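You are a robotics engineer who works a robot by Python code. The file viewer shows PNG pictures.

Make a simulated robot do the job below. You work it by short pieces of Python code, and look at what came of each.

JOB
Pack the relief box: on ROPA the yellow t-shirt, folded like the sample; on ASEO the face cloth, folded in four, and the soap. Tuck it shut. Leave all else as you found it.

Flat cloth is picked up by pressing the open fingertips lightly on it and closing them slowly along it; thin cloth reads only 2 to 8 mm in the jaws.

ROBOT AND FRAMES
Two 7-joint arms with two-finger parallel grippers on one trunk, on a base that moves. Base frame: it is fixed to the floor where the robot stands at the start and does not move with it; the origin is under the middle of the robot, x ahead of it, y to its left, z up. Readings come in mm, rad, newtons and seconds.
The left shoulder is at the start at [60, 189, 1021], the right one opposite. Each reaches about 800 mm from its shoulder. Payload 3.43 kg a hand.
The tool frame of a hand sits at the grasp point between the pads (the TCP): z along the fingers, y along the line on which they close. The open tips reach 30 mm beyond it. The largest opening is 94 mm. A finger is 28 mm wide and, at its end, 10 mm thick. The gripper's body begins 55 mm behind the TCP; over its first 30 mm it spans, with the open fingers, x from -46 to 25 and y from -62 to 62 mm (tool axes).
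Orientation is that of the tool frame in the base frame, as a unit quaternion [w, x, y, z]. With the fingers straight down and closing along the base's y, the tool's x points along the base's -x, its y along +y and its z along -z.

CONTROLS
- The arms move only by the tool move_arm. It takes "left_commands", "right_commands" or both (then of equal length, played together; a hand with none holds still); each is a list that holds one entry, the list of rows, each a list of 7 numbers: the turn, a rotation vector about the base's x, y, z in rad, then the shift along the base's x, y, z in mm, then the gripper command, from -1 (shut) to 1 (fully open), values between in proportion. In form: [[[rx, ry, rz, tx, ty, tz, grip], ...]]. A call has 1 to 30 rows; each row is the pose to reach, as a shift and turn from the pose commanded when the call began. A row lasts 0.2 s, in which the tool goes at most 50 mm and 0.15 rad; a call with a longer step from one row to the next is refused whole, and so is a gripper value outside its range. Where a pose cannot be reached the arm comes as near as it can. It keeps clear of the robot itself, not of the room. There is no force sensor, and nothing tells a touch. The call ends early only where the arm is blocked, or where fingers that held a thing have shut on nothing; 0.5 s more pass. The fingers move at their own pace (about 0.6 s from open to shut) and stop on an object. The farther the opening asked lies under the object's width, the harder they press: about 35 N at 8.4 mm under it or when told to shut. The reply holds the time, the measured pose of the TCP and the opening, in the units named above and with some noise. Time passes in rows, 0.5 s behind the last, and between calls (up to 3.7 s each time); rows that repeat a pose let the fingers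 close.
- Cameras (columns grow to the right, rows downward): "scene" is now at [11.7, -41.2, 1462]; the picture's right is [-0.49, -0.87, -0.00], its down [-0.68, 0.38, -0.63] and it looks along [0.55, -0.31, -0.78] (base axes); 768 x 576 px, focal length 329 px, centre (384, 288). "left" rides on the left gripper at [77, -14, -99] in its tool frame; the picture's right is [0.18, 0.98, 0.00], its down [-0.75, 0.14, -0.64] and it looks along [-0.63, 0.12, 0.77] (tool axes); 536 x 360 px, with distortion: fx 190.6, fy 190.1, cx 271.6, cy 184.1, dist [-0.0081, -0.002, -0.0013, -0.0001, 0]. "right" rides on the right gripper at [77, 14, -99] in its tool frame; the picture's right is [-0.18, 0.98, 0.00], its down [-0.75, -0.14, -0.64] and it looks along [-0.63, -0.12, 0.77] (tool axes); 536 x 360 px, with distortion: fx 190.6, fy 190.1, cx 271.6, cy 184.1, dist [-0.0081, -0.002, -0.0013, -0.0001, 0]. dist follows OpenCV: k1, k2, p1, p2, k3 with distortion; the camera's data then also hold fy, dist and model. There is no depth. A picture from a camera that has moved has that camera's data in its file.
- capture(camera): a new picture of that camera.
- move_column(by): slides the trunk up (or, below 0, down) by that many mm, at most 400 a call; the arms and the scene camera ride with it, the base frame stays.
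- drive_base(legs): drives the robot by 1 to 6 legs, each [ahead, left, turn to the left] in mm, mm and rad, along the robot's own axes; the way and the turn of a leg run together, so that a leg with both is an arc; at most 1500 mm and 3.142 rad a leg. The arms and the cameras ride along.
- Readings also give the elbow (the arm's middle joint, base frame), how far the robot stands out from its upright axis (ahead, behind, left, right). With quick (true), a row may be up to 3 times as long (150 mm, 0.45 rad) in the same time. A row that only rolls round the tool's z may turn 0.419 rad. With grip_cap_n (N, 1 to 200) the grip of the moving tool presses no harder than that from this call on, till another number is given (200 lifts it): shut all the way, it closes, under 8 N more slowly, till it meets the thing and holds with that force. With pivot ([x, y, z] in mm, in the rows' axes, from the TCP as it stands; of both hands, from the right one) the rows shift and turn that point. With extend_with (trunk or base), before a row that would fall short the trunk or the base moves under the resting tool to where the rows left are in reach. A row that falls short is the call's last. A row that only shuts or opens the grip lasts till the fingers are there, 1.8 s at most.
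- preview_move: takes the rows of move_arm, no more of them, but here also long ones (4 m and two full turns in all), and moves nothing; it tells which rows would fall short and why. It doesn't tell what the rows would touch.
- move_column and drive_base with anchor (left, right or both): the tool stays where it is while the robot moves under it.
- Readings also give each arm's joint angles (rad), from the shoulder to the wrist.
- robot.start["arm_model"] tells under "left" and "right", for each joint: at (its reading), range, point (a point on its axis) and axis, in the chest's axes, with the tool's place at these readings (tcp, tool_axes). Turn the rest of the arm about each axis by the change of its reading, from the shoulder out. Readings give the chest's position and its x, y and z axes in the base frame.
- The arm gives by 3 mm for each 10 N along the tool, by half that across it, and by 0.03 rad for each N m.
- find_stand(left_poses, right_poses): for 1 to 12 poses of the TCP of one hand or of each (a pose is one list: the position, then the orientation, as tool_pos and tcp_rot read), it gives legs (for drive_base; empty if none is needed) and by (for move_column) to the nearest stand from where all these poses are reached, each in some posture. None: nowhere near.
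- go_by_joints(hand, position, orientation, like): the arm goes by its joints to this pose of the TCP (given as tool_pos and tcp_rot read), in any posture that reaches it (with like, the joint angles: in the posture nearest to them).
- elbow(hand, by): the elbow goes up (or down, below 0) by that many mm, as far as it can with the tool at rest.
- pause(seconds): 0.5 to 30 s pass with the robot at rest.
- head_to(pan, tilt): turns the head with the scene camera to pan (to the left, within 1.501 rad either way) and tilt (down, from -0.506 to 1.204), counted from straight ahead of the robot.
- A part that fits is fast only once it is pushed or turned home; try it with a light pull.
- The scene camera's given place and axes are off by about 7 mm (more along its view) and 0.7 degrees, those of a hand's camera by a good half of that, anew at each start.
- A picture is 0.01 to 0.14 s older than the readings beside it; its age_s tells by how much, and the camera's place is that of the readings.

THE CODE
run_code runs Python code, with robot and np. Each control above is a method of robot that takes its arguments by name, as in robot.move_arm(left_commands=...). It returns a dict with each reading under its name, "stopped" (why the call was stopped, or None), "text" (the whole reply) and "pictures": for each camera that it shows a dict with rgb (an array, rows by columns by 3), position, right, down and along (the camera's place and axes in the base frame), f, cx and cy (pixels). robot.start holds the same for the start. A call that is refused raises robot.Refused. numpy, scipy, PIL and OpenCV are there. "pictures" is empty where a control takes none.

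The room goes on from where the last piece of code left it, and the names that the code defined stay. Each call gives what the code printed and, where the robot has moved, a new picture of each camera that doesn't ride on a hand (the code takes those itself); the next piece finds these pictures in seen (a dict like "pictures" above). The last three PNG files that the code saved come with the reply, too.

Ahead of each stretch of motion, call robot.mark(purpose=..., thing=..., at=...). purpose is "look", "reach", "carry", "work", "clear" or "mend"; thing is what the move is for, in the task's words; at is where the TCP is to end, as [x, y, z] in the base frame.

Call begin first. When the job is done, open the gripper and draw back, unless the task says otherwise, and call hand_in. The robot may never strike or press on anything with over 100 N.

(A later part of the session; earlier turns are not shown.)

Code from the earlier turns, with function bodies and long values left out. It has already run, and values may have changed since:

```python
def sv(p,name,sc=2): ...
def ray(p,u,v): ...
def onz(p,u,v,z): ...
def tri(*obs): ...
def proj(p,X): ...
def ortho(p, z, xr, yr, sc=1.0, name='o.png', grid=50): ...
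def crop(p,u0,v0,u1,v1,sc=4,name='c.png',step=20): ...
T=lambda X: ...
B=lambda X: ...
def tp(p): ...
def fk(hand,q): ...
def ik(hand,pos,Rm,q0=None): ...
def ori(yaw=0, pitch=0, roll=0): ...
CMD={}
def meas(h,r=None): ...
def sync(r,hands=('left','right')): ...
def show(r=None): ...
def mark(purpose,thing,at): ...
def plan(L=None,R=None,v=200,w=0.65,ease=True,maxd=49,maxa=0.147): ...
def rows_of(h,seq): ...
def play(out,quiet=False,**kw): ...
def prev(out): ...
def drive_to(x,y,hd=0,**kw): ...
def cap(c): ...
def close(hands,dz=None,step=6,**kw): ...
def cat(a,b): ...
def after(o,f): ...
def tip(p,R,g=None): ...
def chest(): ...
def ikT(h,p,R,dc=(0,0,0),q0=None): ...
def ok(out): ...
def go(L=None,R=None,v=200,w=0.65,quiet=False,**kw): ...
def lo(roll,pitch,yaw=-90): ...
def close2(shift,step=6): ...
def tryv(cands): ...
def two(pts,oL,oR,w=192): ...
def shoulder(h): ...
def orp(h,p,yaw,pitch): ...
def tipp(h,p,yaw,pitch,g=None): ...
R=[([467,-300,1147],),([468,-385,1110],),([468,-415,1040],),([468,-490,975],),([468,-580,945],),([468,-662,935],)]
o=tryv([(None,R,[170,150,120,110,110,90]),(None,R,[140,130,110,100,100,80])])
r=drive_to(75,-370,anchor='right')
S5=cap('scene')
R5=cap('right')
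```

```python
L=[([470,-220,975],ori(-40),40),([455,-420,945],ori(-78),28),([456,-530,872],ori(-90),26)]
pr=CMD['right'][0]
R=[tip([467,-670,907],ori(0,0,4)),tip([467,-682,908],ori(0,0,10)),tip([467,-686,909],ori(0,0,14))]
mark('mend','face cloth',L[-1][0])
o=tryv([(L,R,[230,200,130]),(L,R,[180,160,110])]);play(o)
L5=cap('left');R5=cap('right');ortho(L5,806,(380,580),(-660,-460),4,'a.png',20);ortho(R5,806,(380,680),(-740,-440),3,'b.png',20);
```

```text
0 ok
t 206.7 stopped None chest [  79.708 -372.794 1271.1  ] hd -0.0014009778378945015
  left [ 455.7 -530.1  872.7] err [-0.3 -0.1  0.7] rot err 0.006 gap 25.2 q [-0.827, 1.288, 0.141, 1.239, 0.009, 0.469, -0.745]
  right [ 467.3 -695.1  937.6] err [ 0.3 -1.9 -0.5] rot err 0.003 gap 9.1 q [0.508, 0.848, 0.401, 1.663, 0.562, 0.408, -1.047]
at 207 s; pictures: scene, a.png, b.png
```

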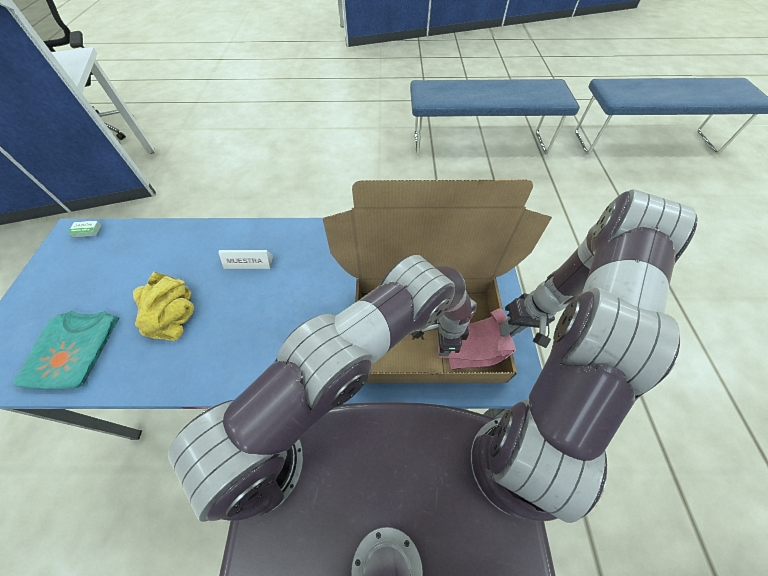

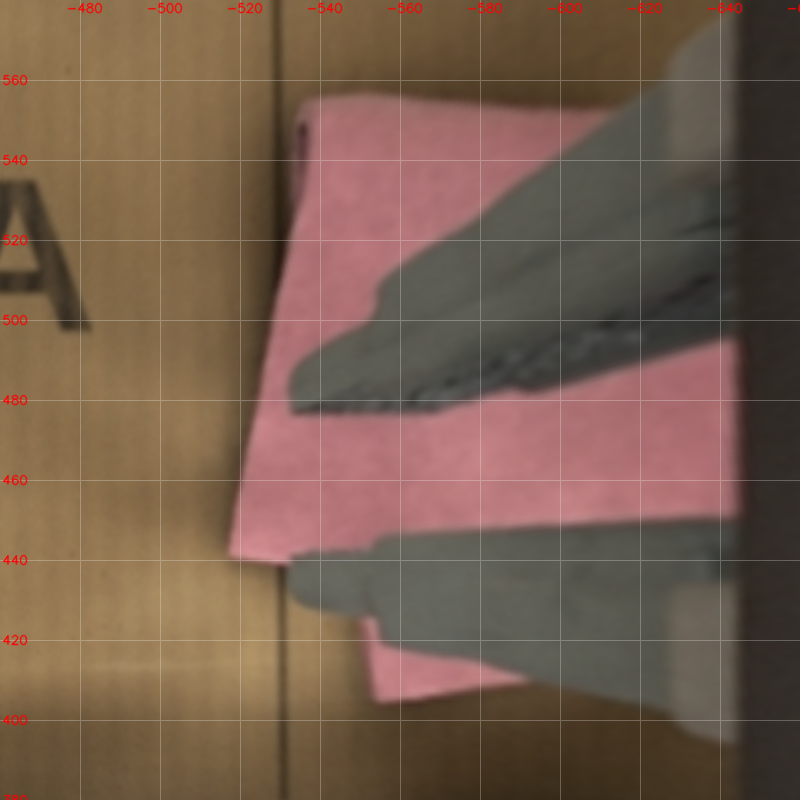

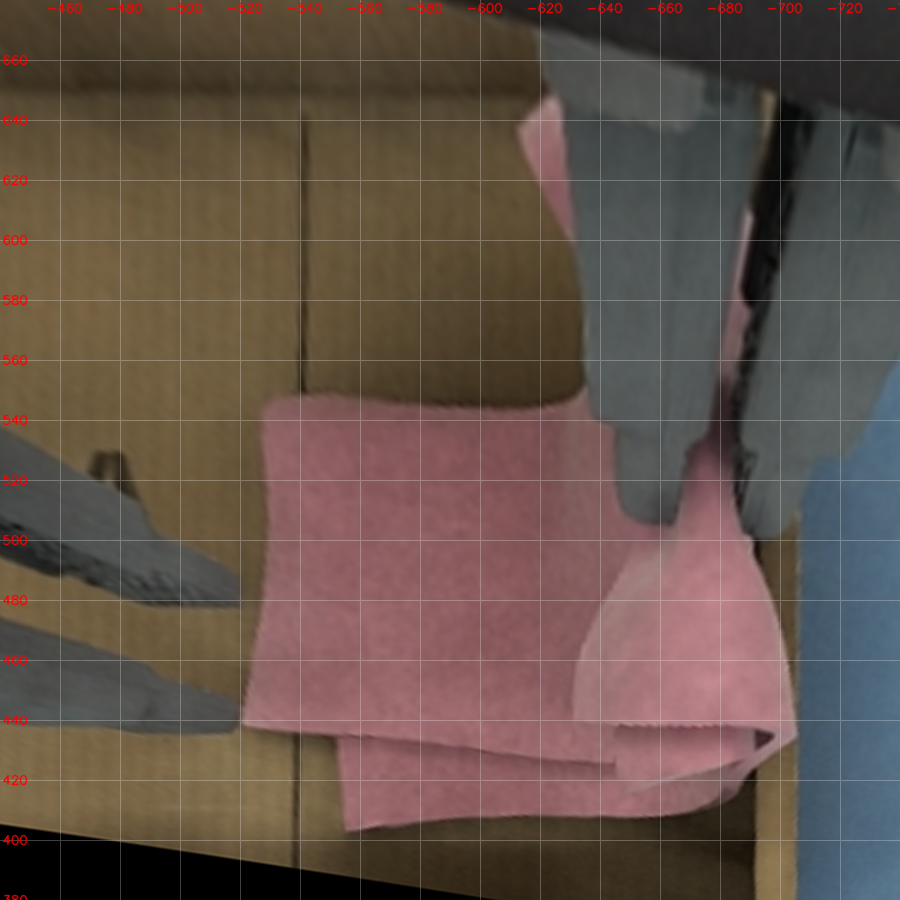

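```python
mark('mend','face cloth',[424,-560,845])
go([([459,-528,850],None,27),([459,-528,834],)],v=[70,40])
play(close(['left']))
go([([455,-532,848],),([424,-560,848],ori(-95))],v=[50,50])
L5=cap('left');R5=cap('right');ortho(L5,806,(380,580),(-660,-460),4,'a.png',20);ortho(R5,806,(380,680),(-740,-440),3,'b.png',20);
```

```text
t 208.2 stopped None chest [  78.349 -371.987 1271.4  ] hd -0.0014009778378945015
  left [ 459.2 -528.5  838.2] err [ 0.2 -0.5  4.2] rot err 0.008 gap 25.2 q [-0.819, 1.403, 0.131, 1.136, 0.009, 0.464, -0.752]
  right [ 466.2 -694.5  938. ] err [-0.8 -1.2 -0.1] rot err 0.002 gap 9.1 q [0.508, 0.85, 0.401, 1.662, 0.562, 0.408, -1.047]
t 210.2 stopped None chest [  79.488 -371.928 1271.   ] hd -0.0014009778378945015
  left [ 460.8 -529.4  838.3] err [ 1.8 -1.4  4.3] rot err 0.005 gap 0.0 q [-0.82, 1.405, 0.129, 1.131, -0.002, 0.469, -0.742]
  right [ 467.  -694.7  937.5] err [-0.  -1.4 -0.6] rot err 0.002 gap 9.1 q [0.508, 0.85, 0.401, 1.662, 0.562, 0.408, -1.047]
t 211.8 stopped None chest [  79.547 -373.066 1271.2  ] hd -0.0014009778378945015
  left [ 423.7 -560.2  848.6] err [-0.3 -0.2  0.6] rot err 0.003 gap 0.0 q [-0.922, 1.367, 0.138, 1.159, 0.002, 0.475, -0.735]
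  right [ 467.1 -694.9  937.5] err [ 0.1 -1.6 -0.6] rot err 0.002 gap 9.1 q [0.506, 0.848, 0.401, 1.662, 0.562, 0.407, -1.047]
at 212 s; pictures: scene, a.png, b.png
```

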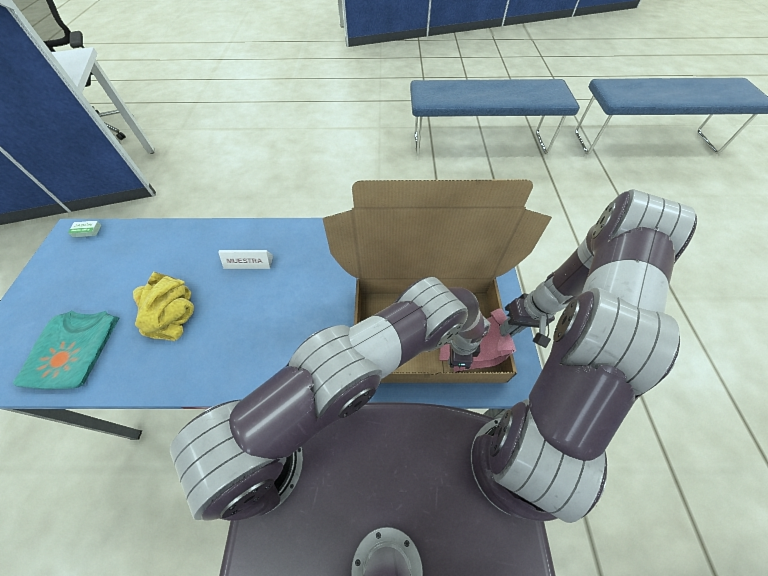

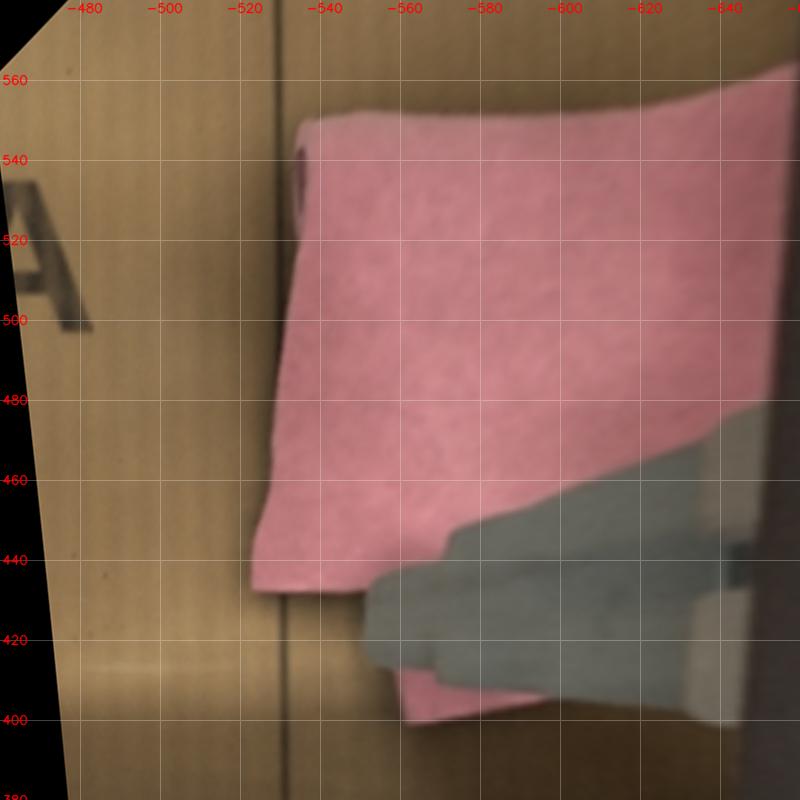

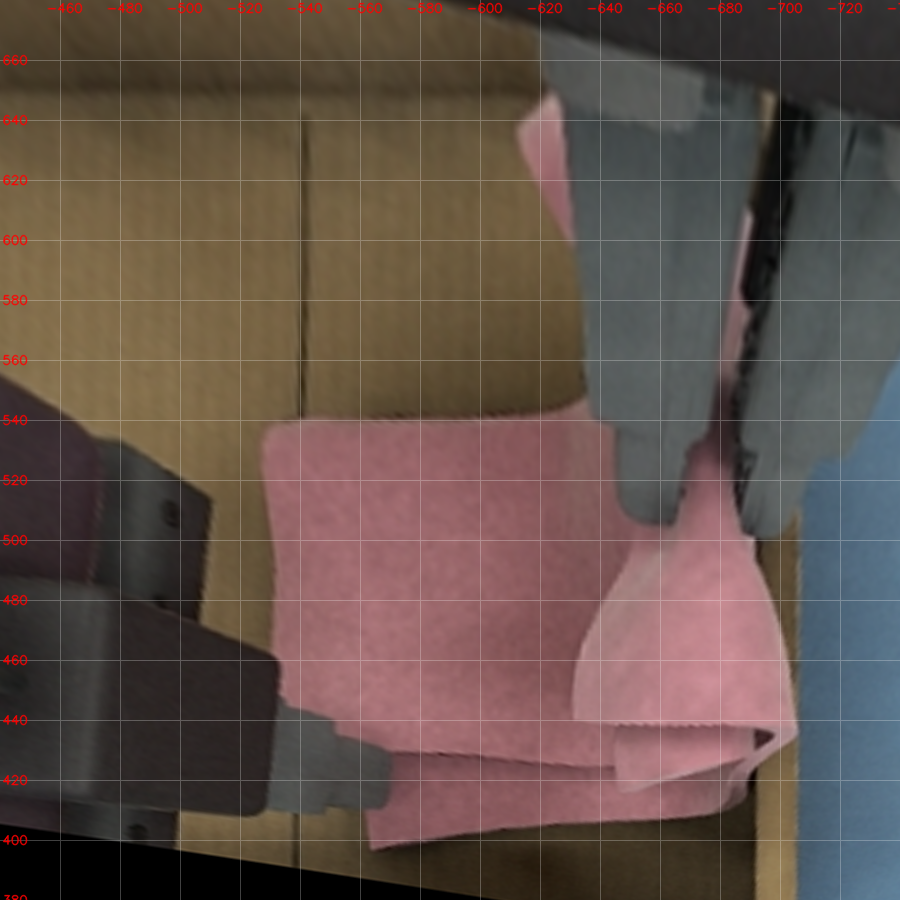

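```python
mark('mend','face cloth',[456,-537,834])
go([([440,-548,858],ori(-92),24),([456,-537,850],ori(-90),36),([456,-537,834],)],v=[70,70,40])
play(close(['left']))
L5=cap('left');crop(L5,200,80,350,220,6,'a.png');
```

```text
t 213.7 stopped None chest [  78.141 -371.532 1271.4  ] hd -0.0014009778378945015
  left [ 455.9 -537.3  838.8] err [-0.1 -0.3  4.8] rot err 0.010 gap 36.0 q [-0.84, 1.41, 0.133, 1.108, -0.007, 0.482, -0.717]
  right [ 466.4 -694.3  938.1] err [-0.6 -1.1 -0. ] rot err 0.002 gap 9.1 q [0.506, 0.852, 0.401, 1.66, 0.562, 0.407, -1.047]
t 220.9 stopped None chest [  79.11  -372.255 1271.   ] hd -0.0014009778378945015
  left [ 458.2 -538.6  838.8] err [ 2.2 -1.6  4.8] rot err 0.013 gap 7.4 q [-0.84, 1.41, 0.133, 1.107, -0.01, 0.48, -0.717]
  right [ 466.8 -694.9  937.7] err [-0.2 -1.7 -0.4] rot err 0.002 gap 9.1 q [0.508, 0.85, 0.4, 1.662, 0.562, 0.408, -1.047]
at 221 s; pictures: scene, a.png
```

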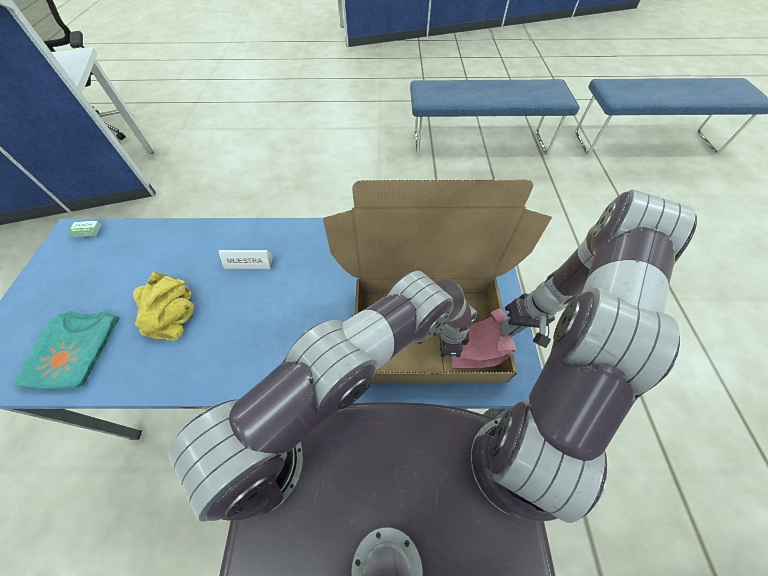

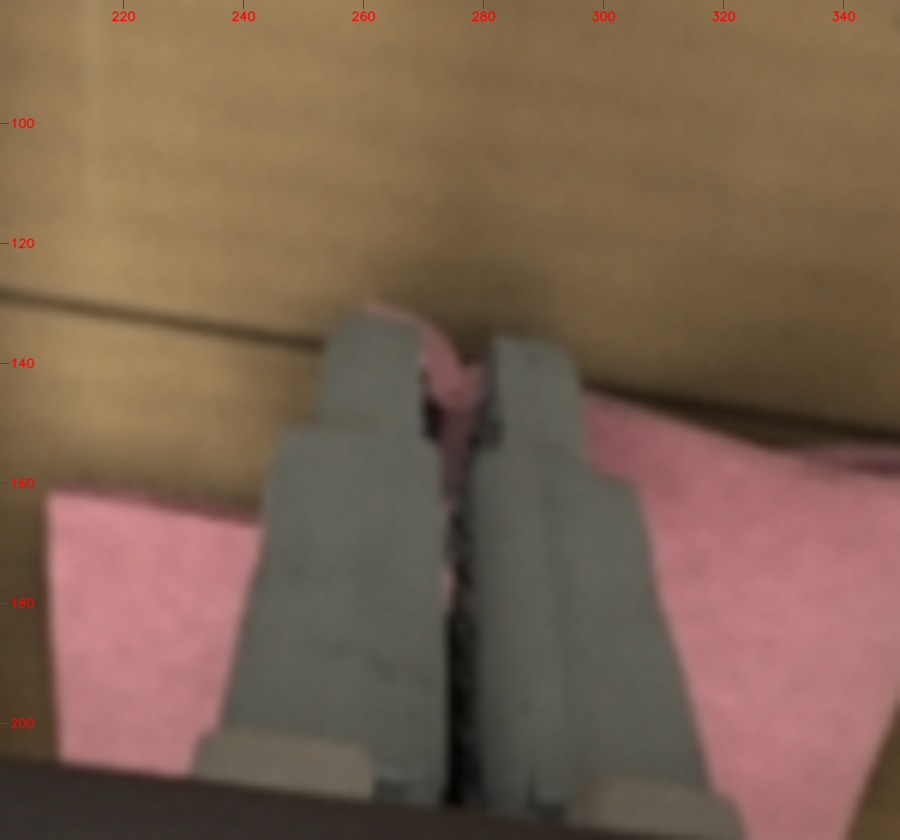

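```python
print(onz(L5,207.5,161.5,806))
mark('mend','face cloth',[424,-570,850])
go([([452,-541,851],),([424,-570,851],ori(-97))],v=[50,50])
L5=cap('left');R5=cap('right');ortho(L5,806,(380,580),(-660,-460),4,'a.png',20);ortho(R5,806,(380,680),(-740,-440),3,'b.png',20);
```

```text
[ 407.425 -559.073  806.   ]
t 222.8 stopped None chest [  79.492 -372.85  1270.9  ] hd -0.0014009778378945015
  left [ 424.2 -570.3  851.4] err [ 0.2 -0.3  0.4] rot err 0.002 gap 4.1 q [-0.934, 1.381, 0.131, 1.117, 0.002, 0.508, -0.757]
  right [ 467.  -695.1  937.6] err [ 0.  -1.8 -0.5] rot err 0.002 gap 9.1 q [0.506, 0.848, 0.401, 1.663, 0.562, 0.407, -1.047]
at 223 s; pictures: scene, a.png, b.png
```

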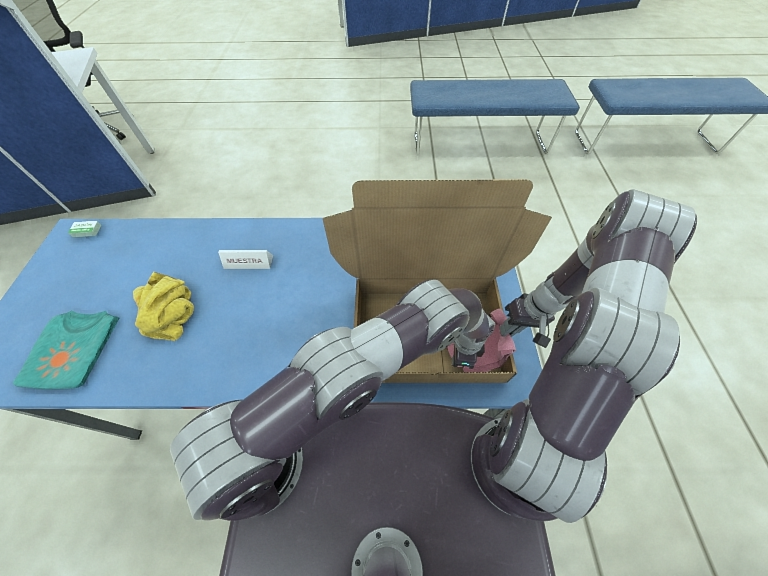

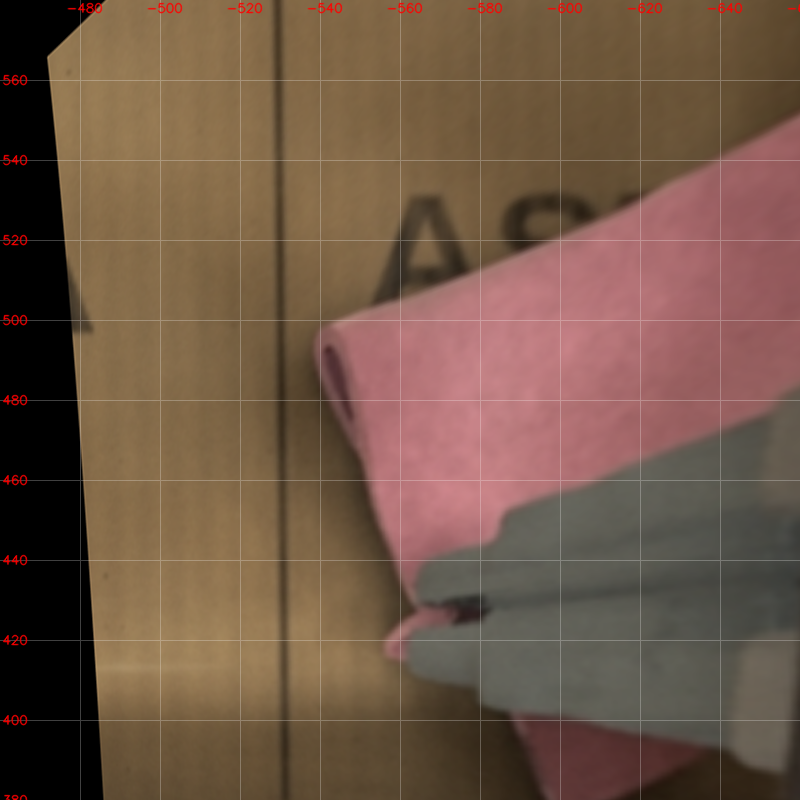

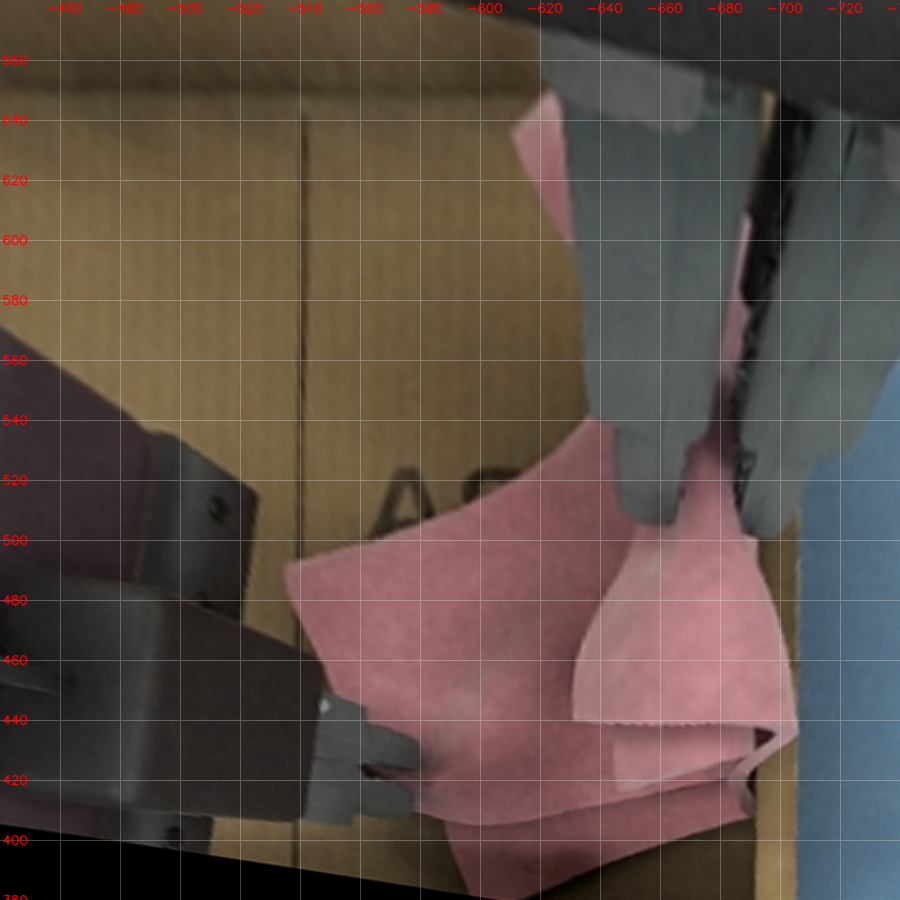

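```python
mark('mend','face cloth',[440,-560,890])
go([([463,-531,850],ori(-90)),([466,-534,875],),([460,-545,897],),([440,-562,893],ori(-95))],v=[60,50,45,40])
L5=cap('left');R5=cap('right');ortho(L5,806,(380,580),(-660,-460),4,'a.png',20);ortho(R5,806,(380,680),(-740,-440),3,'b.png',20);
```

```text
t 226.2 stopped None chest [  79.589 -372.871 1270.9  ] hd -0.0014009778378945015
  left [ 439.9 -562.3  892.9] err [-0.1 -0.3 -0.1] rot err 0.005 gap 4.1 q [-0.897, 1.257, 0.145, 1.197, 0.002, 0.541, -0.756]
  right [ 467.  -695.2  937.5] err [-0.  -1.9 -0.6] rot err 0.002 gap 9.1 q [0.506, 0.848, 0.401, 1.662, 0.564, 0.407, -1.047]
at 226 s; pictures: scene, a.png, b.png
```

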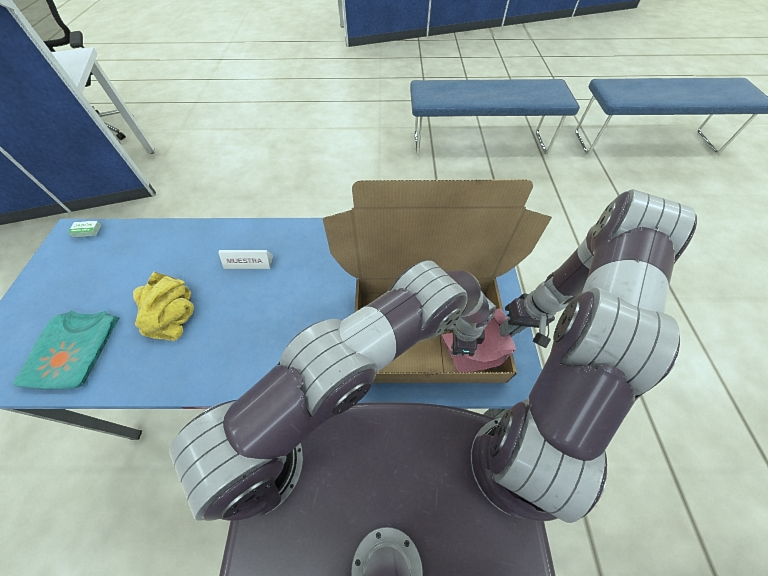

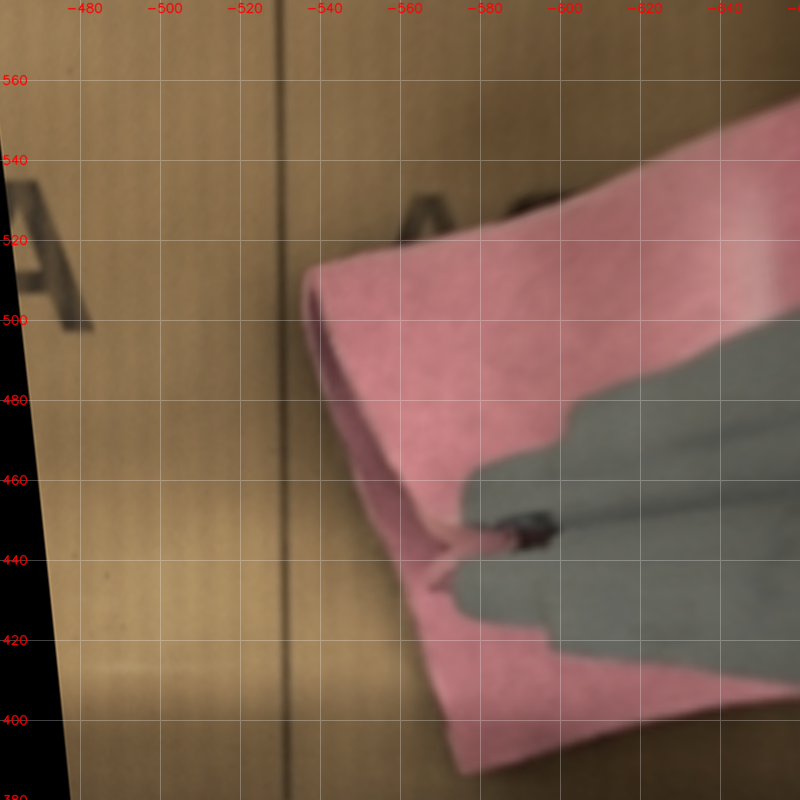

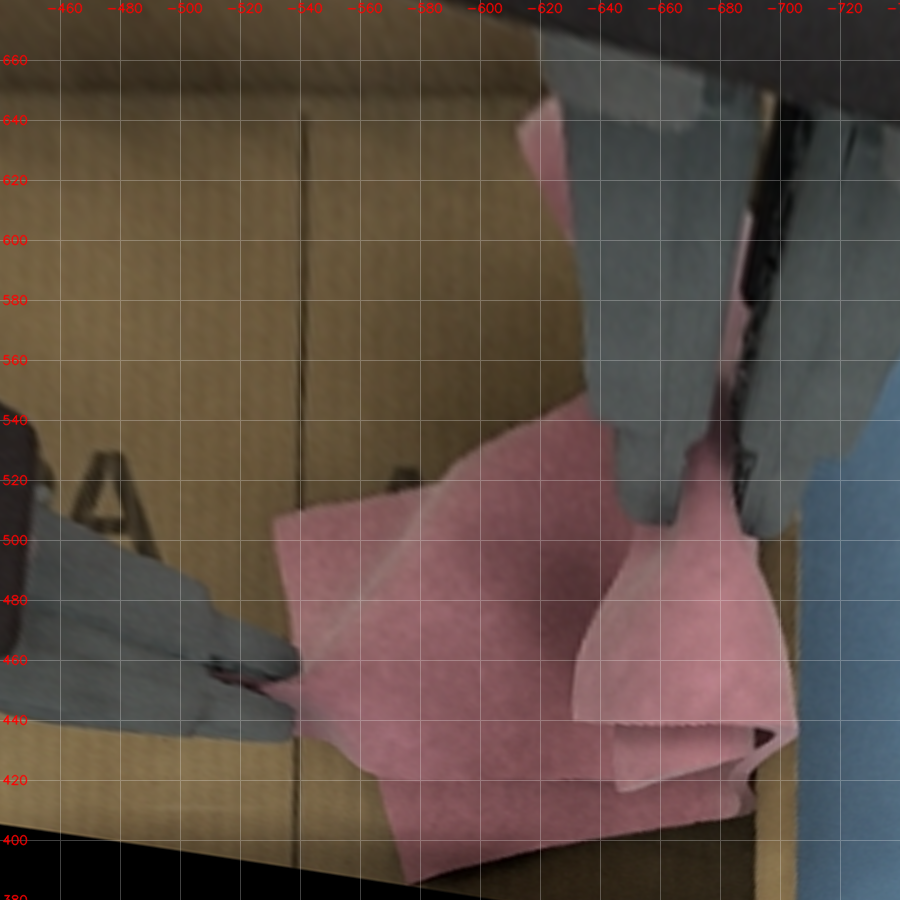

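```python
mark('mend','face cloth',[428,-577,849])
go([([434,-571,872],ori(-101)),([429,-578,849],ori(-106))],v=45)
L5=cap('left');R5=cap('right');ortho(L5,806,(360,560),(-660,-460),4,'a.png',20);ortho(R5,806,(360,660),(-740,-440),3,'b.png',20);
```

```text
t 228.2 stopped None chest [  79.492 -372.85  1270.9  ] hd -0.0014009778378945015
  left [ 429.  -578.3  849.3] err [-0.  -0.3  0.3] rot err 0.005 gap 4.1 q [-0.934, 1.417, 0.119, 1.045, 0.005, 0.56, -0.918]
  right [ 466.9 -695.2  937.5] err [-0.1 -1.9 -0.6] rot err 0.002 gap 9.1 q [0.506, 0.848, 0.401, 1.662, 0.564, 0.407, -1.047]
at 228 s; pictures: scene, a.png, b.png
```

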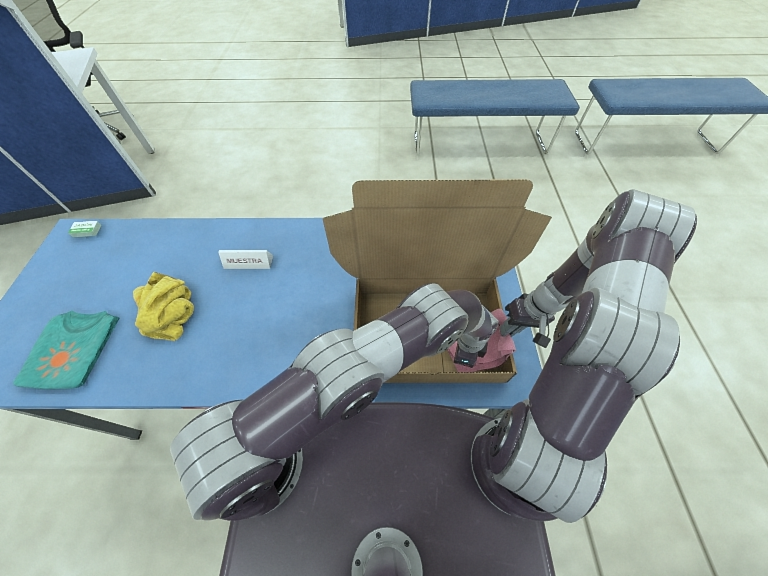

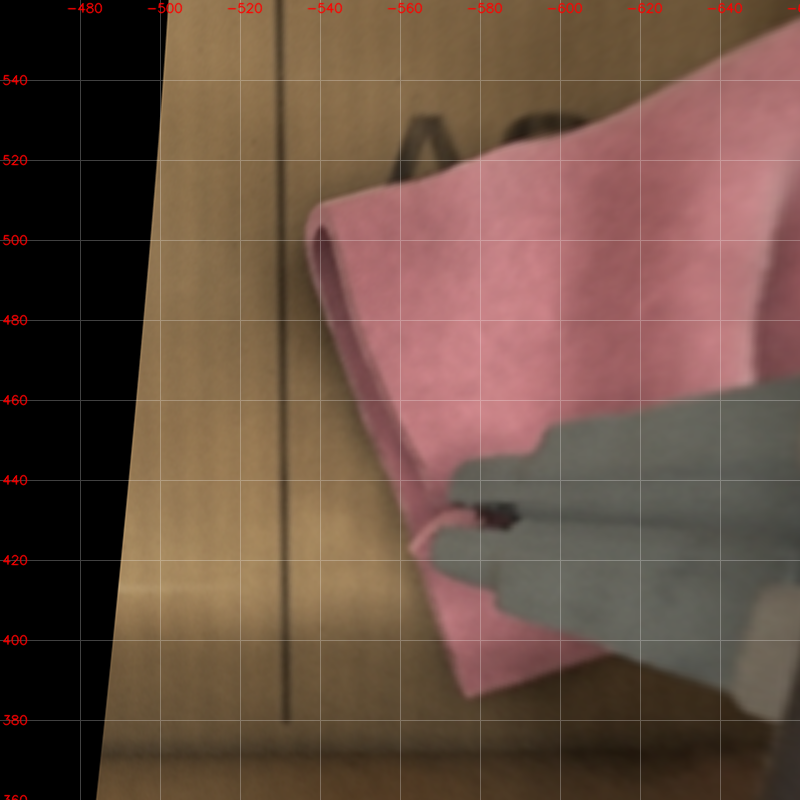

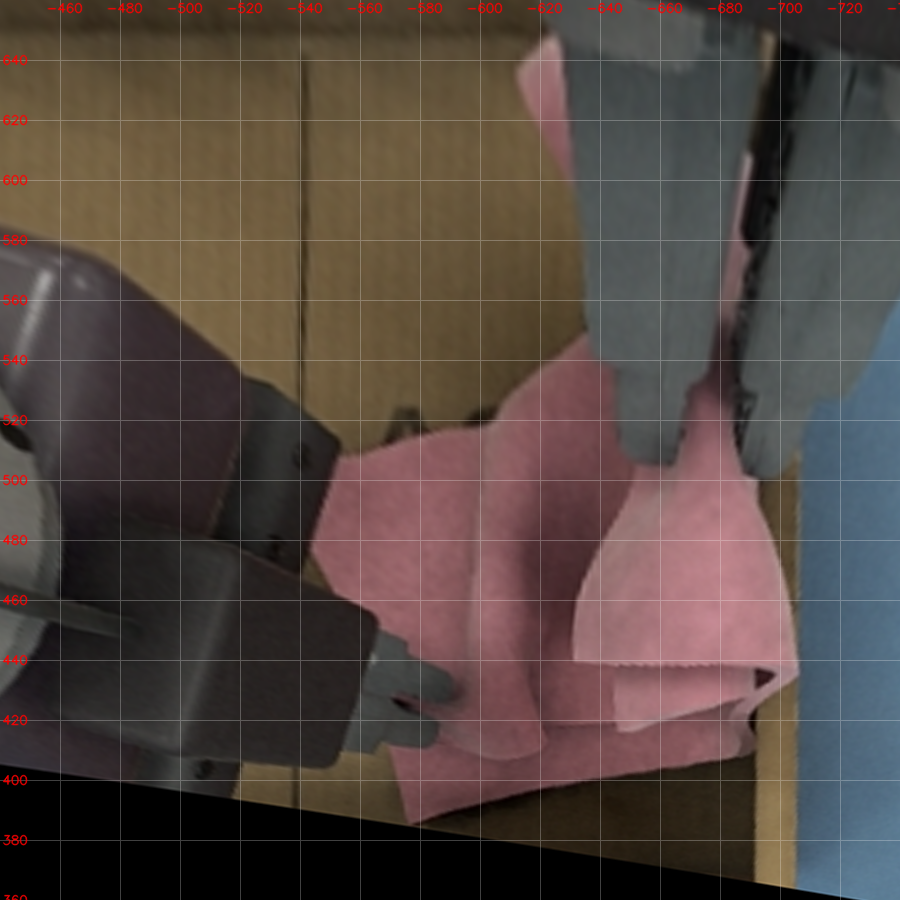

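```python
mark('mend','face cloth',[440,-547,845])
go([([440,-547,846],ori(-97))],v=35)
L5=cap('left');R5=cap('right');ortho(L5,806,(360,560),(-660,-460),4,'a.png',20);ortho(R5,806,(360,660),(-740,-440),3,'b.png',20);
```

```text
t 229.7 stopped None chest [  79.611 -372.773 1270.9  ] hd -0.0014009778378945015
  left [ 439.9 -547.7  846.5] err [-0.1 -0.7  0.5] rot err 0.005 gap 3.8 q [-0.878, 1.363, 0.166, 1.126, 0.002, 0.485, -0.817]
  right [ 467.  -695.2  937.5] err [-0.  -1.9 -0.6] rot err 0.002 gap 9.1 q [0.506, 0.848, 0.401, 1.662, 0.564, 0.407, -1.049]
at 230 s; pictures: scene, a.png, b.png
```

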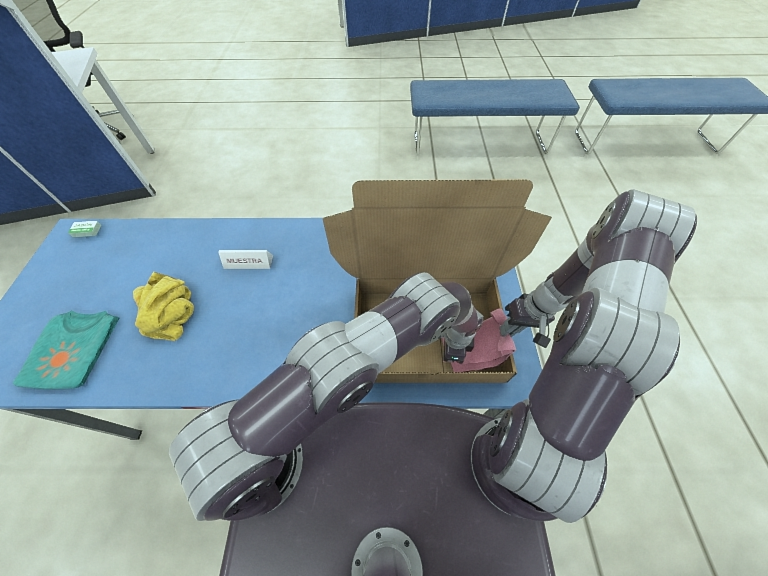

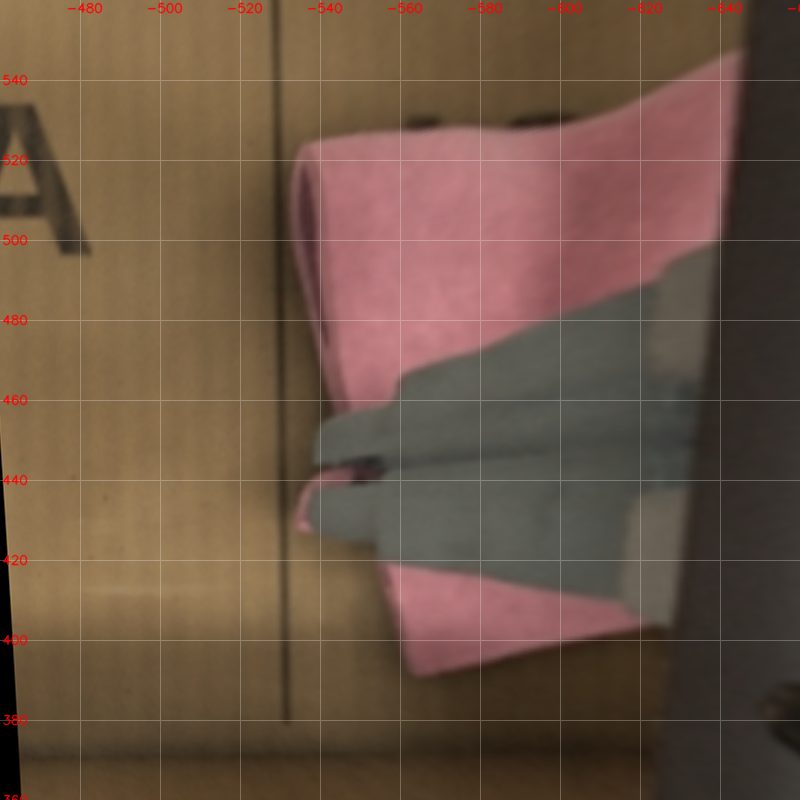

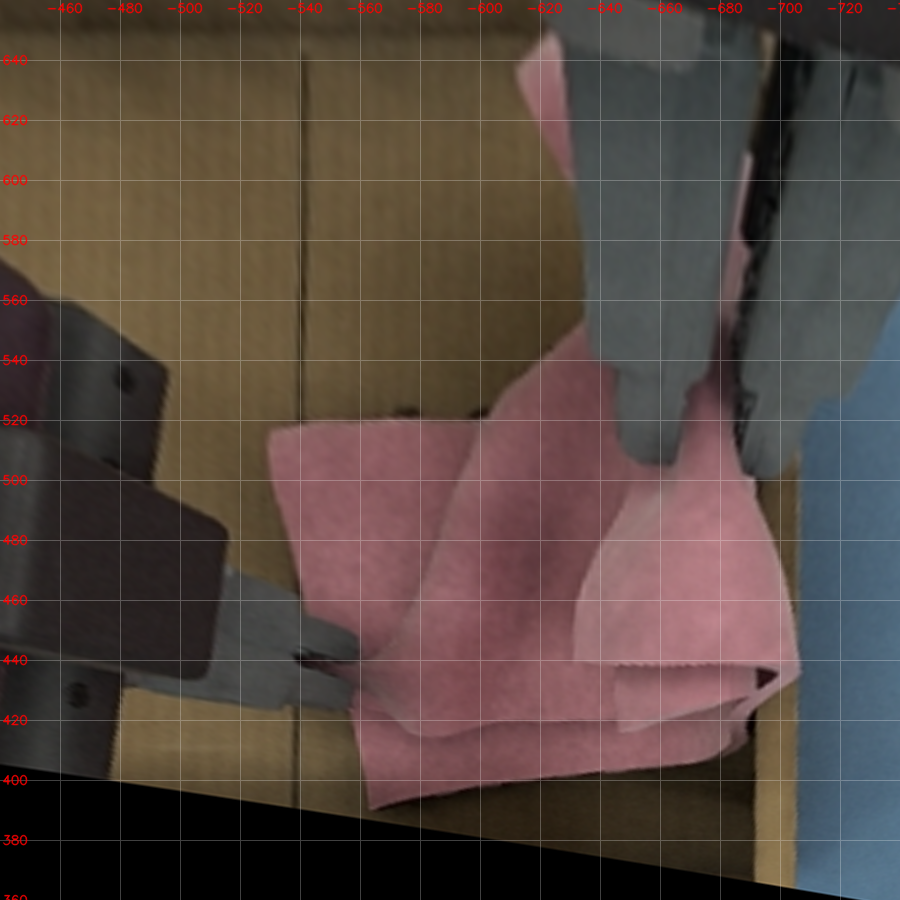

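```python
mark('clear','face cloth',[430,-400,960])
o=plan([([435,-557,845],ori(-99)),([433,-557,845],None,18),([418,-560,847],None,22),([412,-555,885],None,24),([430,-470,935],ori(-92),30),([440,-400,960],ori(-90),30)],v=[35,6,40,80,150,150])
play(ok(o))
L5=cap('left');R5=cap('right');ortho(L5,806,(360,560),(-720,-500),4,'a.png',20);ortho(R5,806,(360,660),(-740,-440),3,'b.png',20);
```

```text
t 233.1 stopped None chest [  79.607 -371.851 1271.1  ] hd -0.0014009778378945015
  left [ 439.3 -399.7  960.3] err [-0.7  0.3  0.3] rot err 0.004 gap 31.0 q [-0.625, 0.768, 0.374, 1.751, -0.003, 0.246, -0.942]
  right [ 466.9 -695.2  937.5] err [-0.1 -1.9 -0.6] rot err 0.002 gap 9.1 q [0.508, 0.85, 0.401, 1.662, 0.562, 0.408, -1.049]
at 233 s; pictures: scene, a.png, b.png
```

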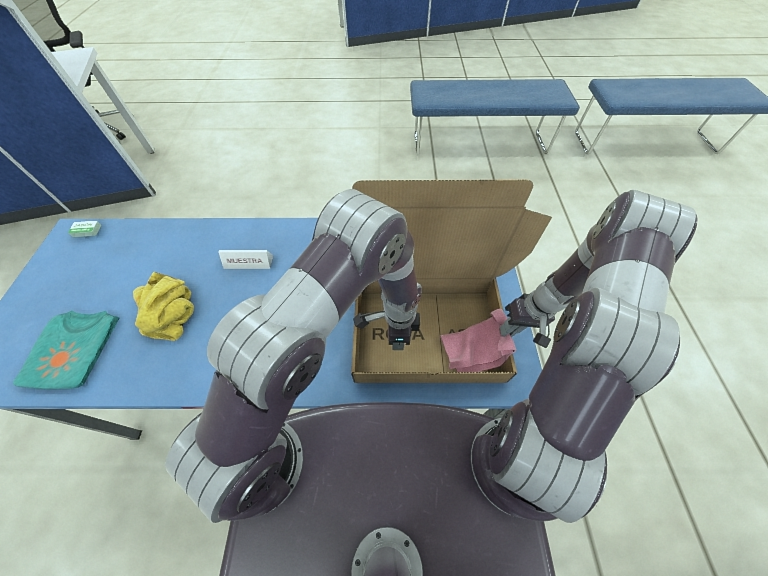

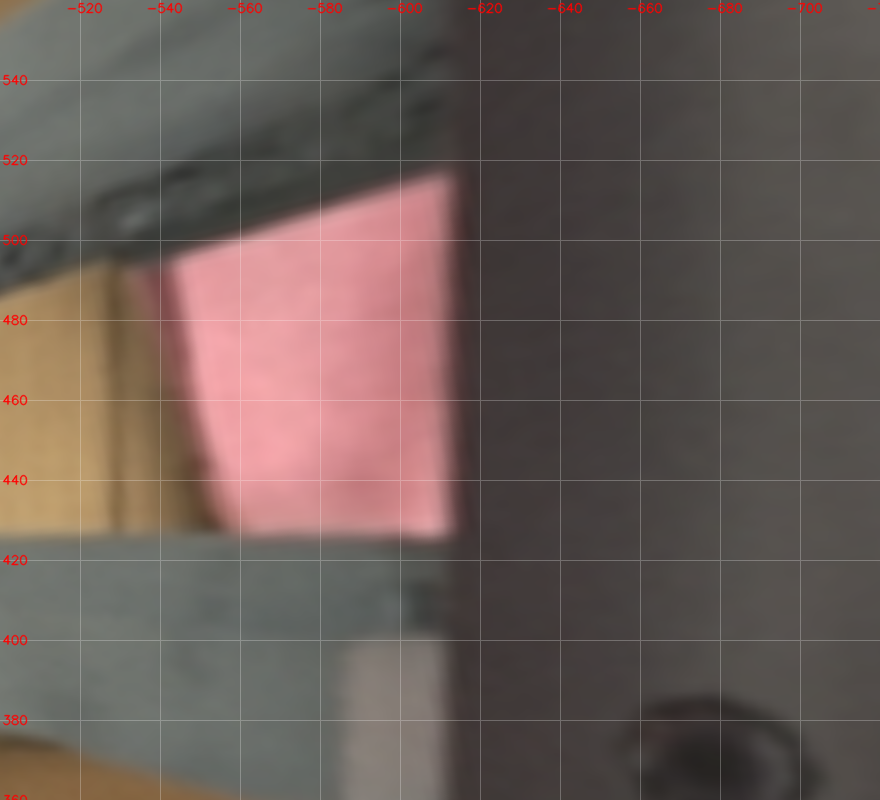

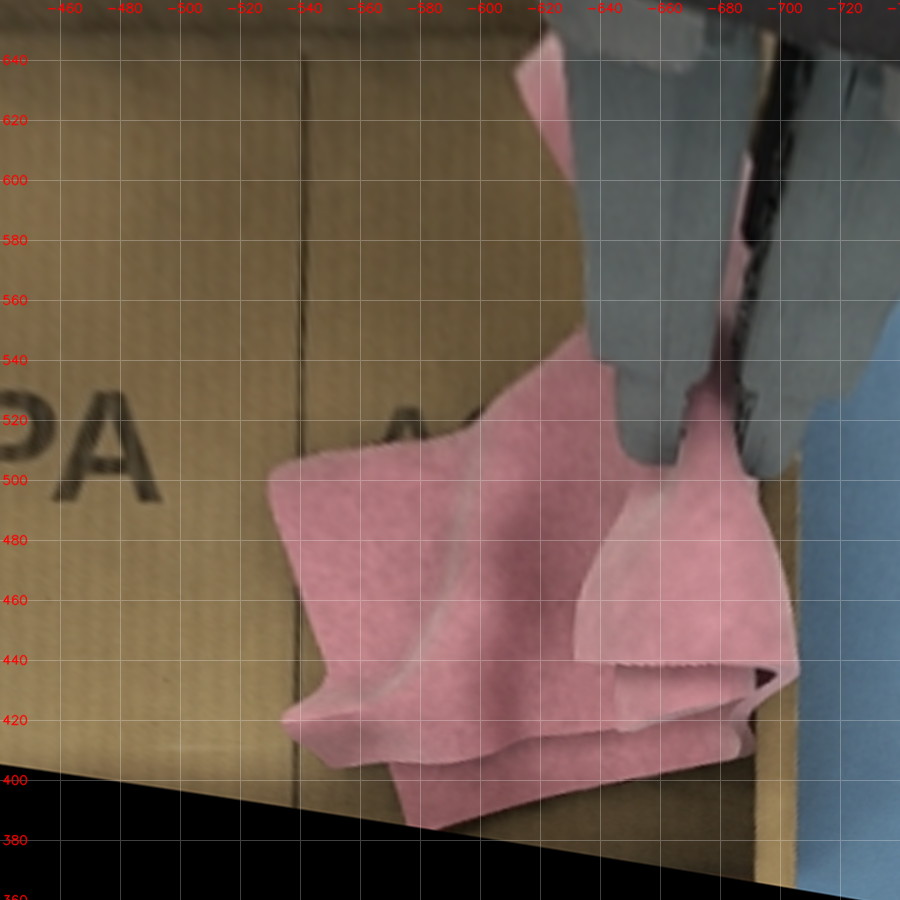

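```python
arc=[(466,-660,903,5,10),(463,-628,880,10,5),(460,-606,848,13,2),(459,-600,828,15,0)]
R=[tip([x,y,z],ori(yw,0,rl)) for x,y,z,yw,rl in arc]
mark('work','face cloth',R[-1][0])
o=tryv([(None,R,80),(None,R,60)]);play(o)
L5=cap('left');R5=cap('right');S5=cap('scene');sv(R5,'a.png');ortho(R5,812,(360,600),(-740,-500),4,'b.png',20);
```

```text
0 ok
t 235.7 stopped None chest [  79.475 -371.516 1271.1  ] hd -0.0014009778378945015
  left [ 439.4 -400.2  960.2] err [-0.6 -0.2  0.2] rot err 0.004 gap 31.0 q [-0.627, 0.771, 0.372, 1.747, -0.012, 0.25, -0.932]
  right [ 458.5 -601.2  857.6] err [-0.5 -1.2 -0.4] rot err 0.006 gap 9.1 q [0.129, 0.916, 0.653, 1.564, 0.703, 0.009, -1.096]
at 236 s; pictures: scene, a.png, b.png
```

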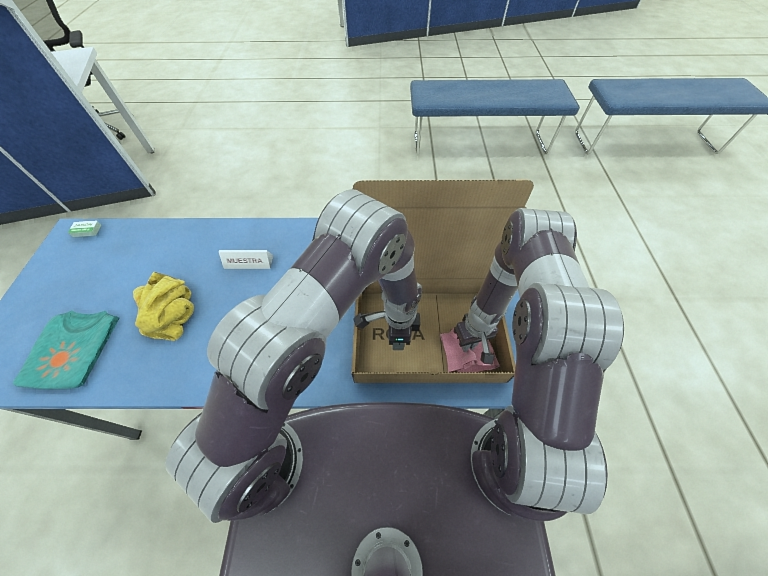

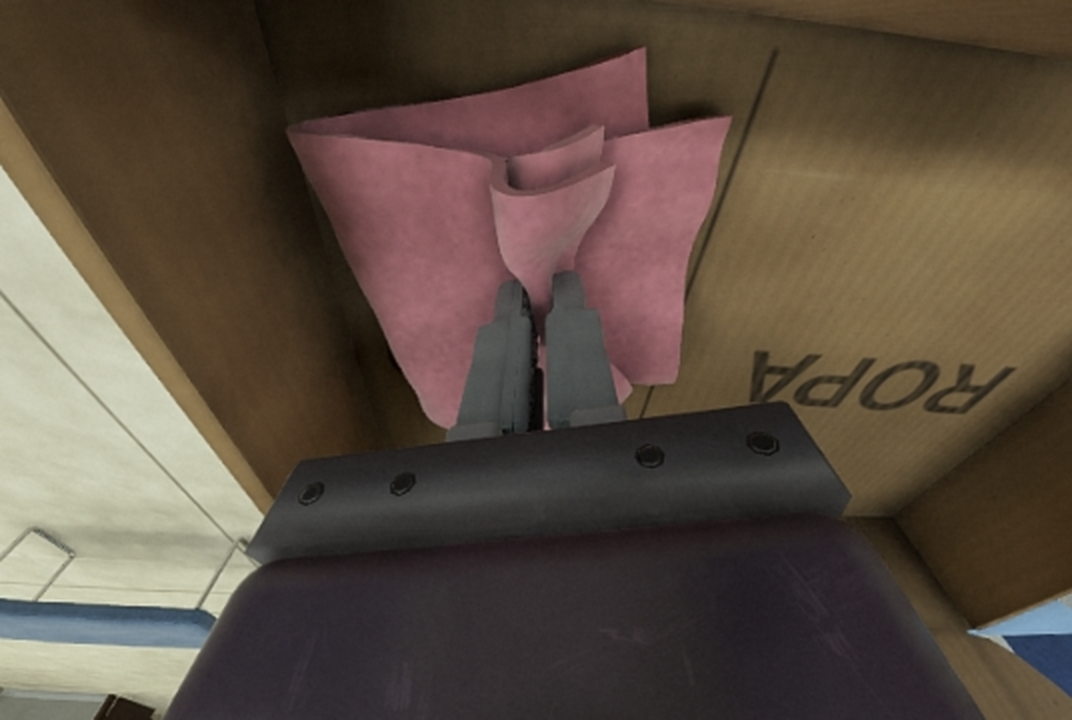

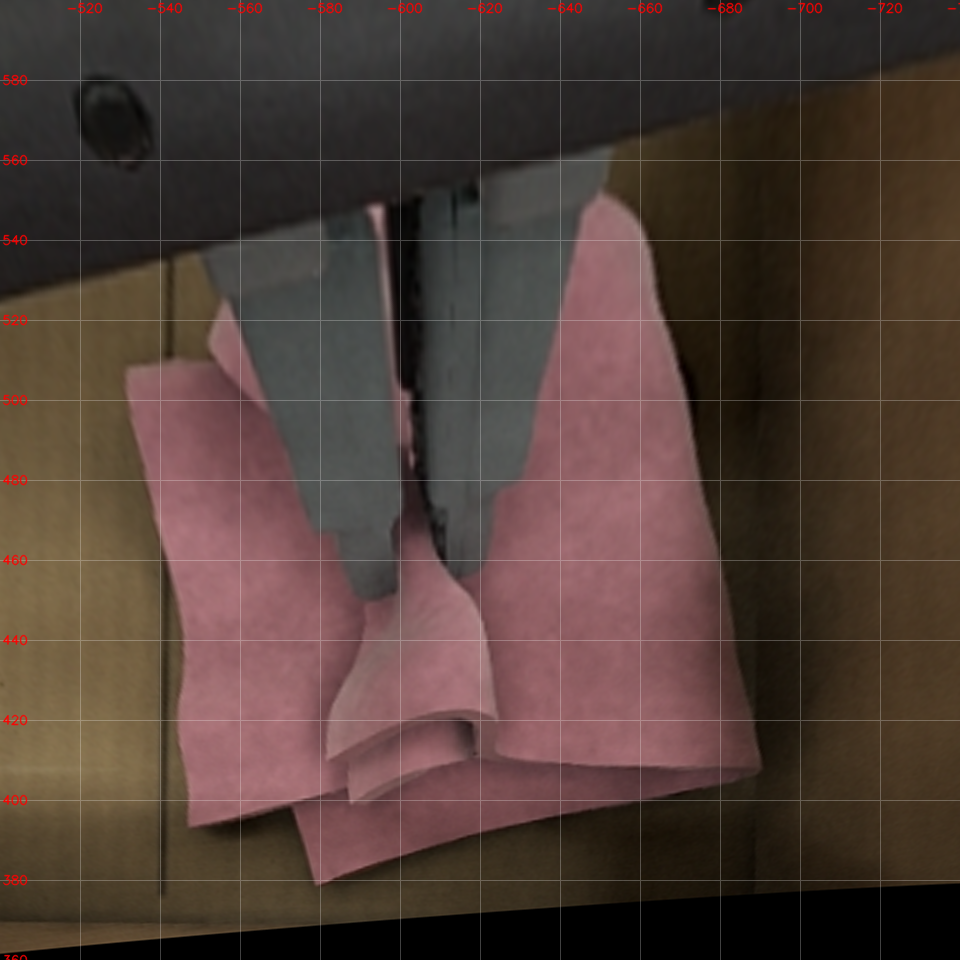

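```python
Rr=CMD['right'][1]
o={'right':[(np.array(p,float),Rr,g) for p,g in(([458,-597,853],18),([456,-591,850],30),([454,-585,849],42),([453,-581,849],50))]}
o=after(o,lambda:plan(R=[([452,-580,885],),([455,-590,950],ori(5))],v=[80,130]))
mark('clear','face cloth',[455,-590,950])
play(ok(o))
R5=cap('right');S5=cap('scene');sv(R5,'a.png');ortho(R5,814,(360,600),(-740,-500),4,'b.png',20);
```

```text
t 238.1 stopped None chest [  79.594 -371.439 1271.1  ] hd -0.0014009778378945015
  left [ 439.6 -400.   960.1] err [-0.4  0.   0.1] rot err 0.004 gap 31.0 q [-0.627, 0.771, 0.372, 1.747, -0.012, 0.25, -0.932]
  right [ 455.5 -591.1  949.6] err [ 0.5 -1.1 -0.4] rot err 0.005 gap 50.2 q [0.096, 0.983, -0.047, 2.199, 0.785, 0.003, -0.972]
at 238 s; pictures: scene, a.png, b.png
```

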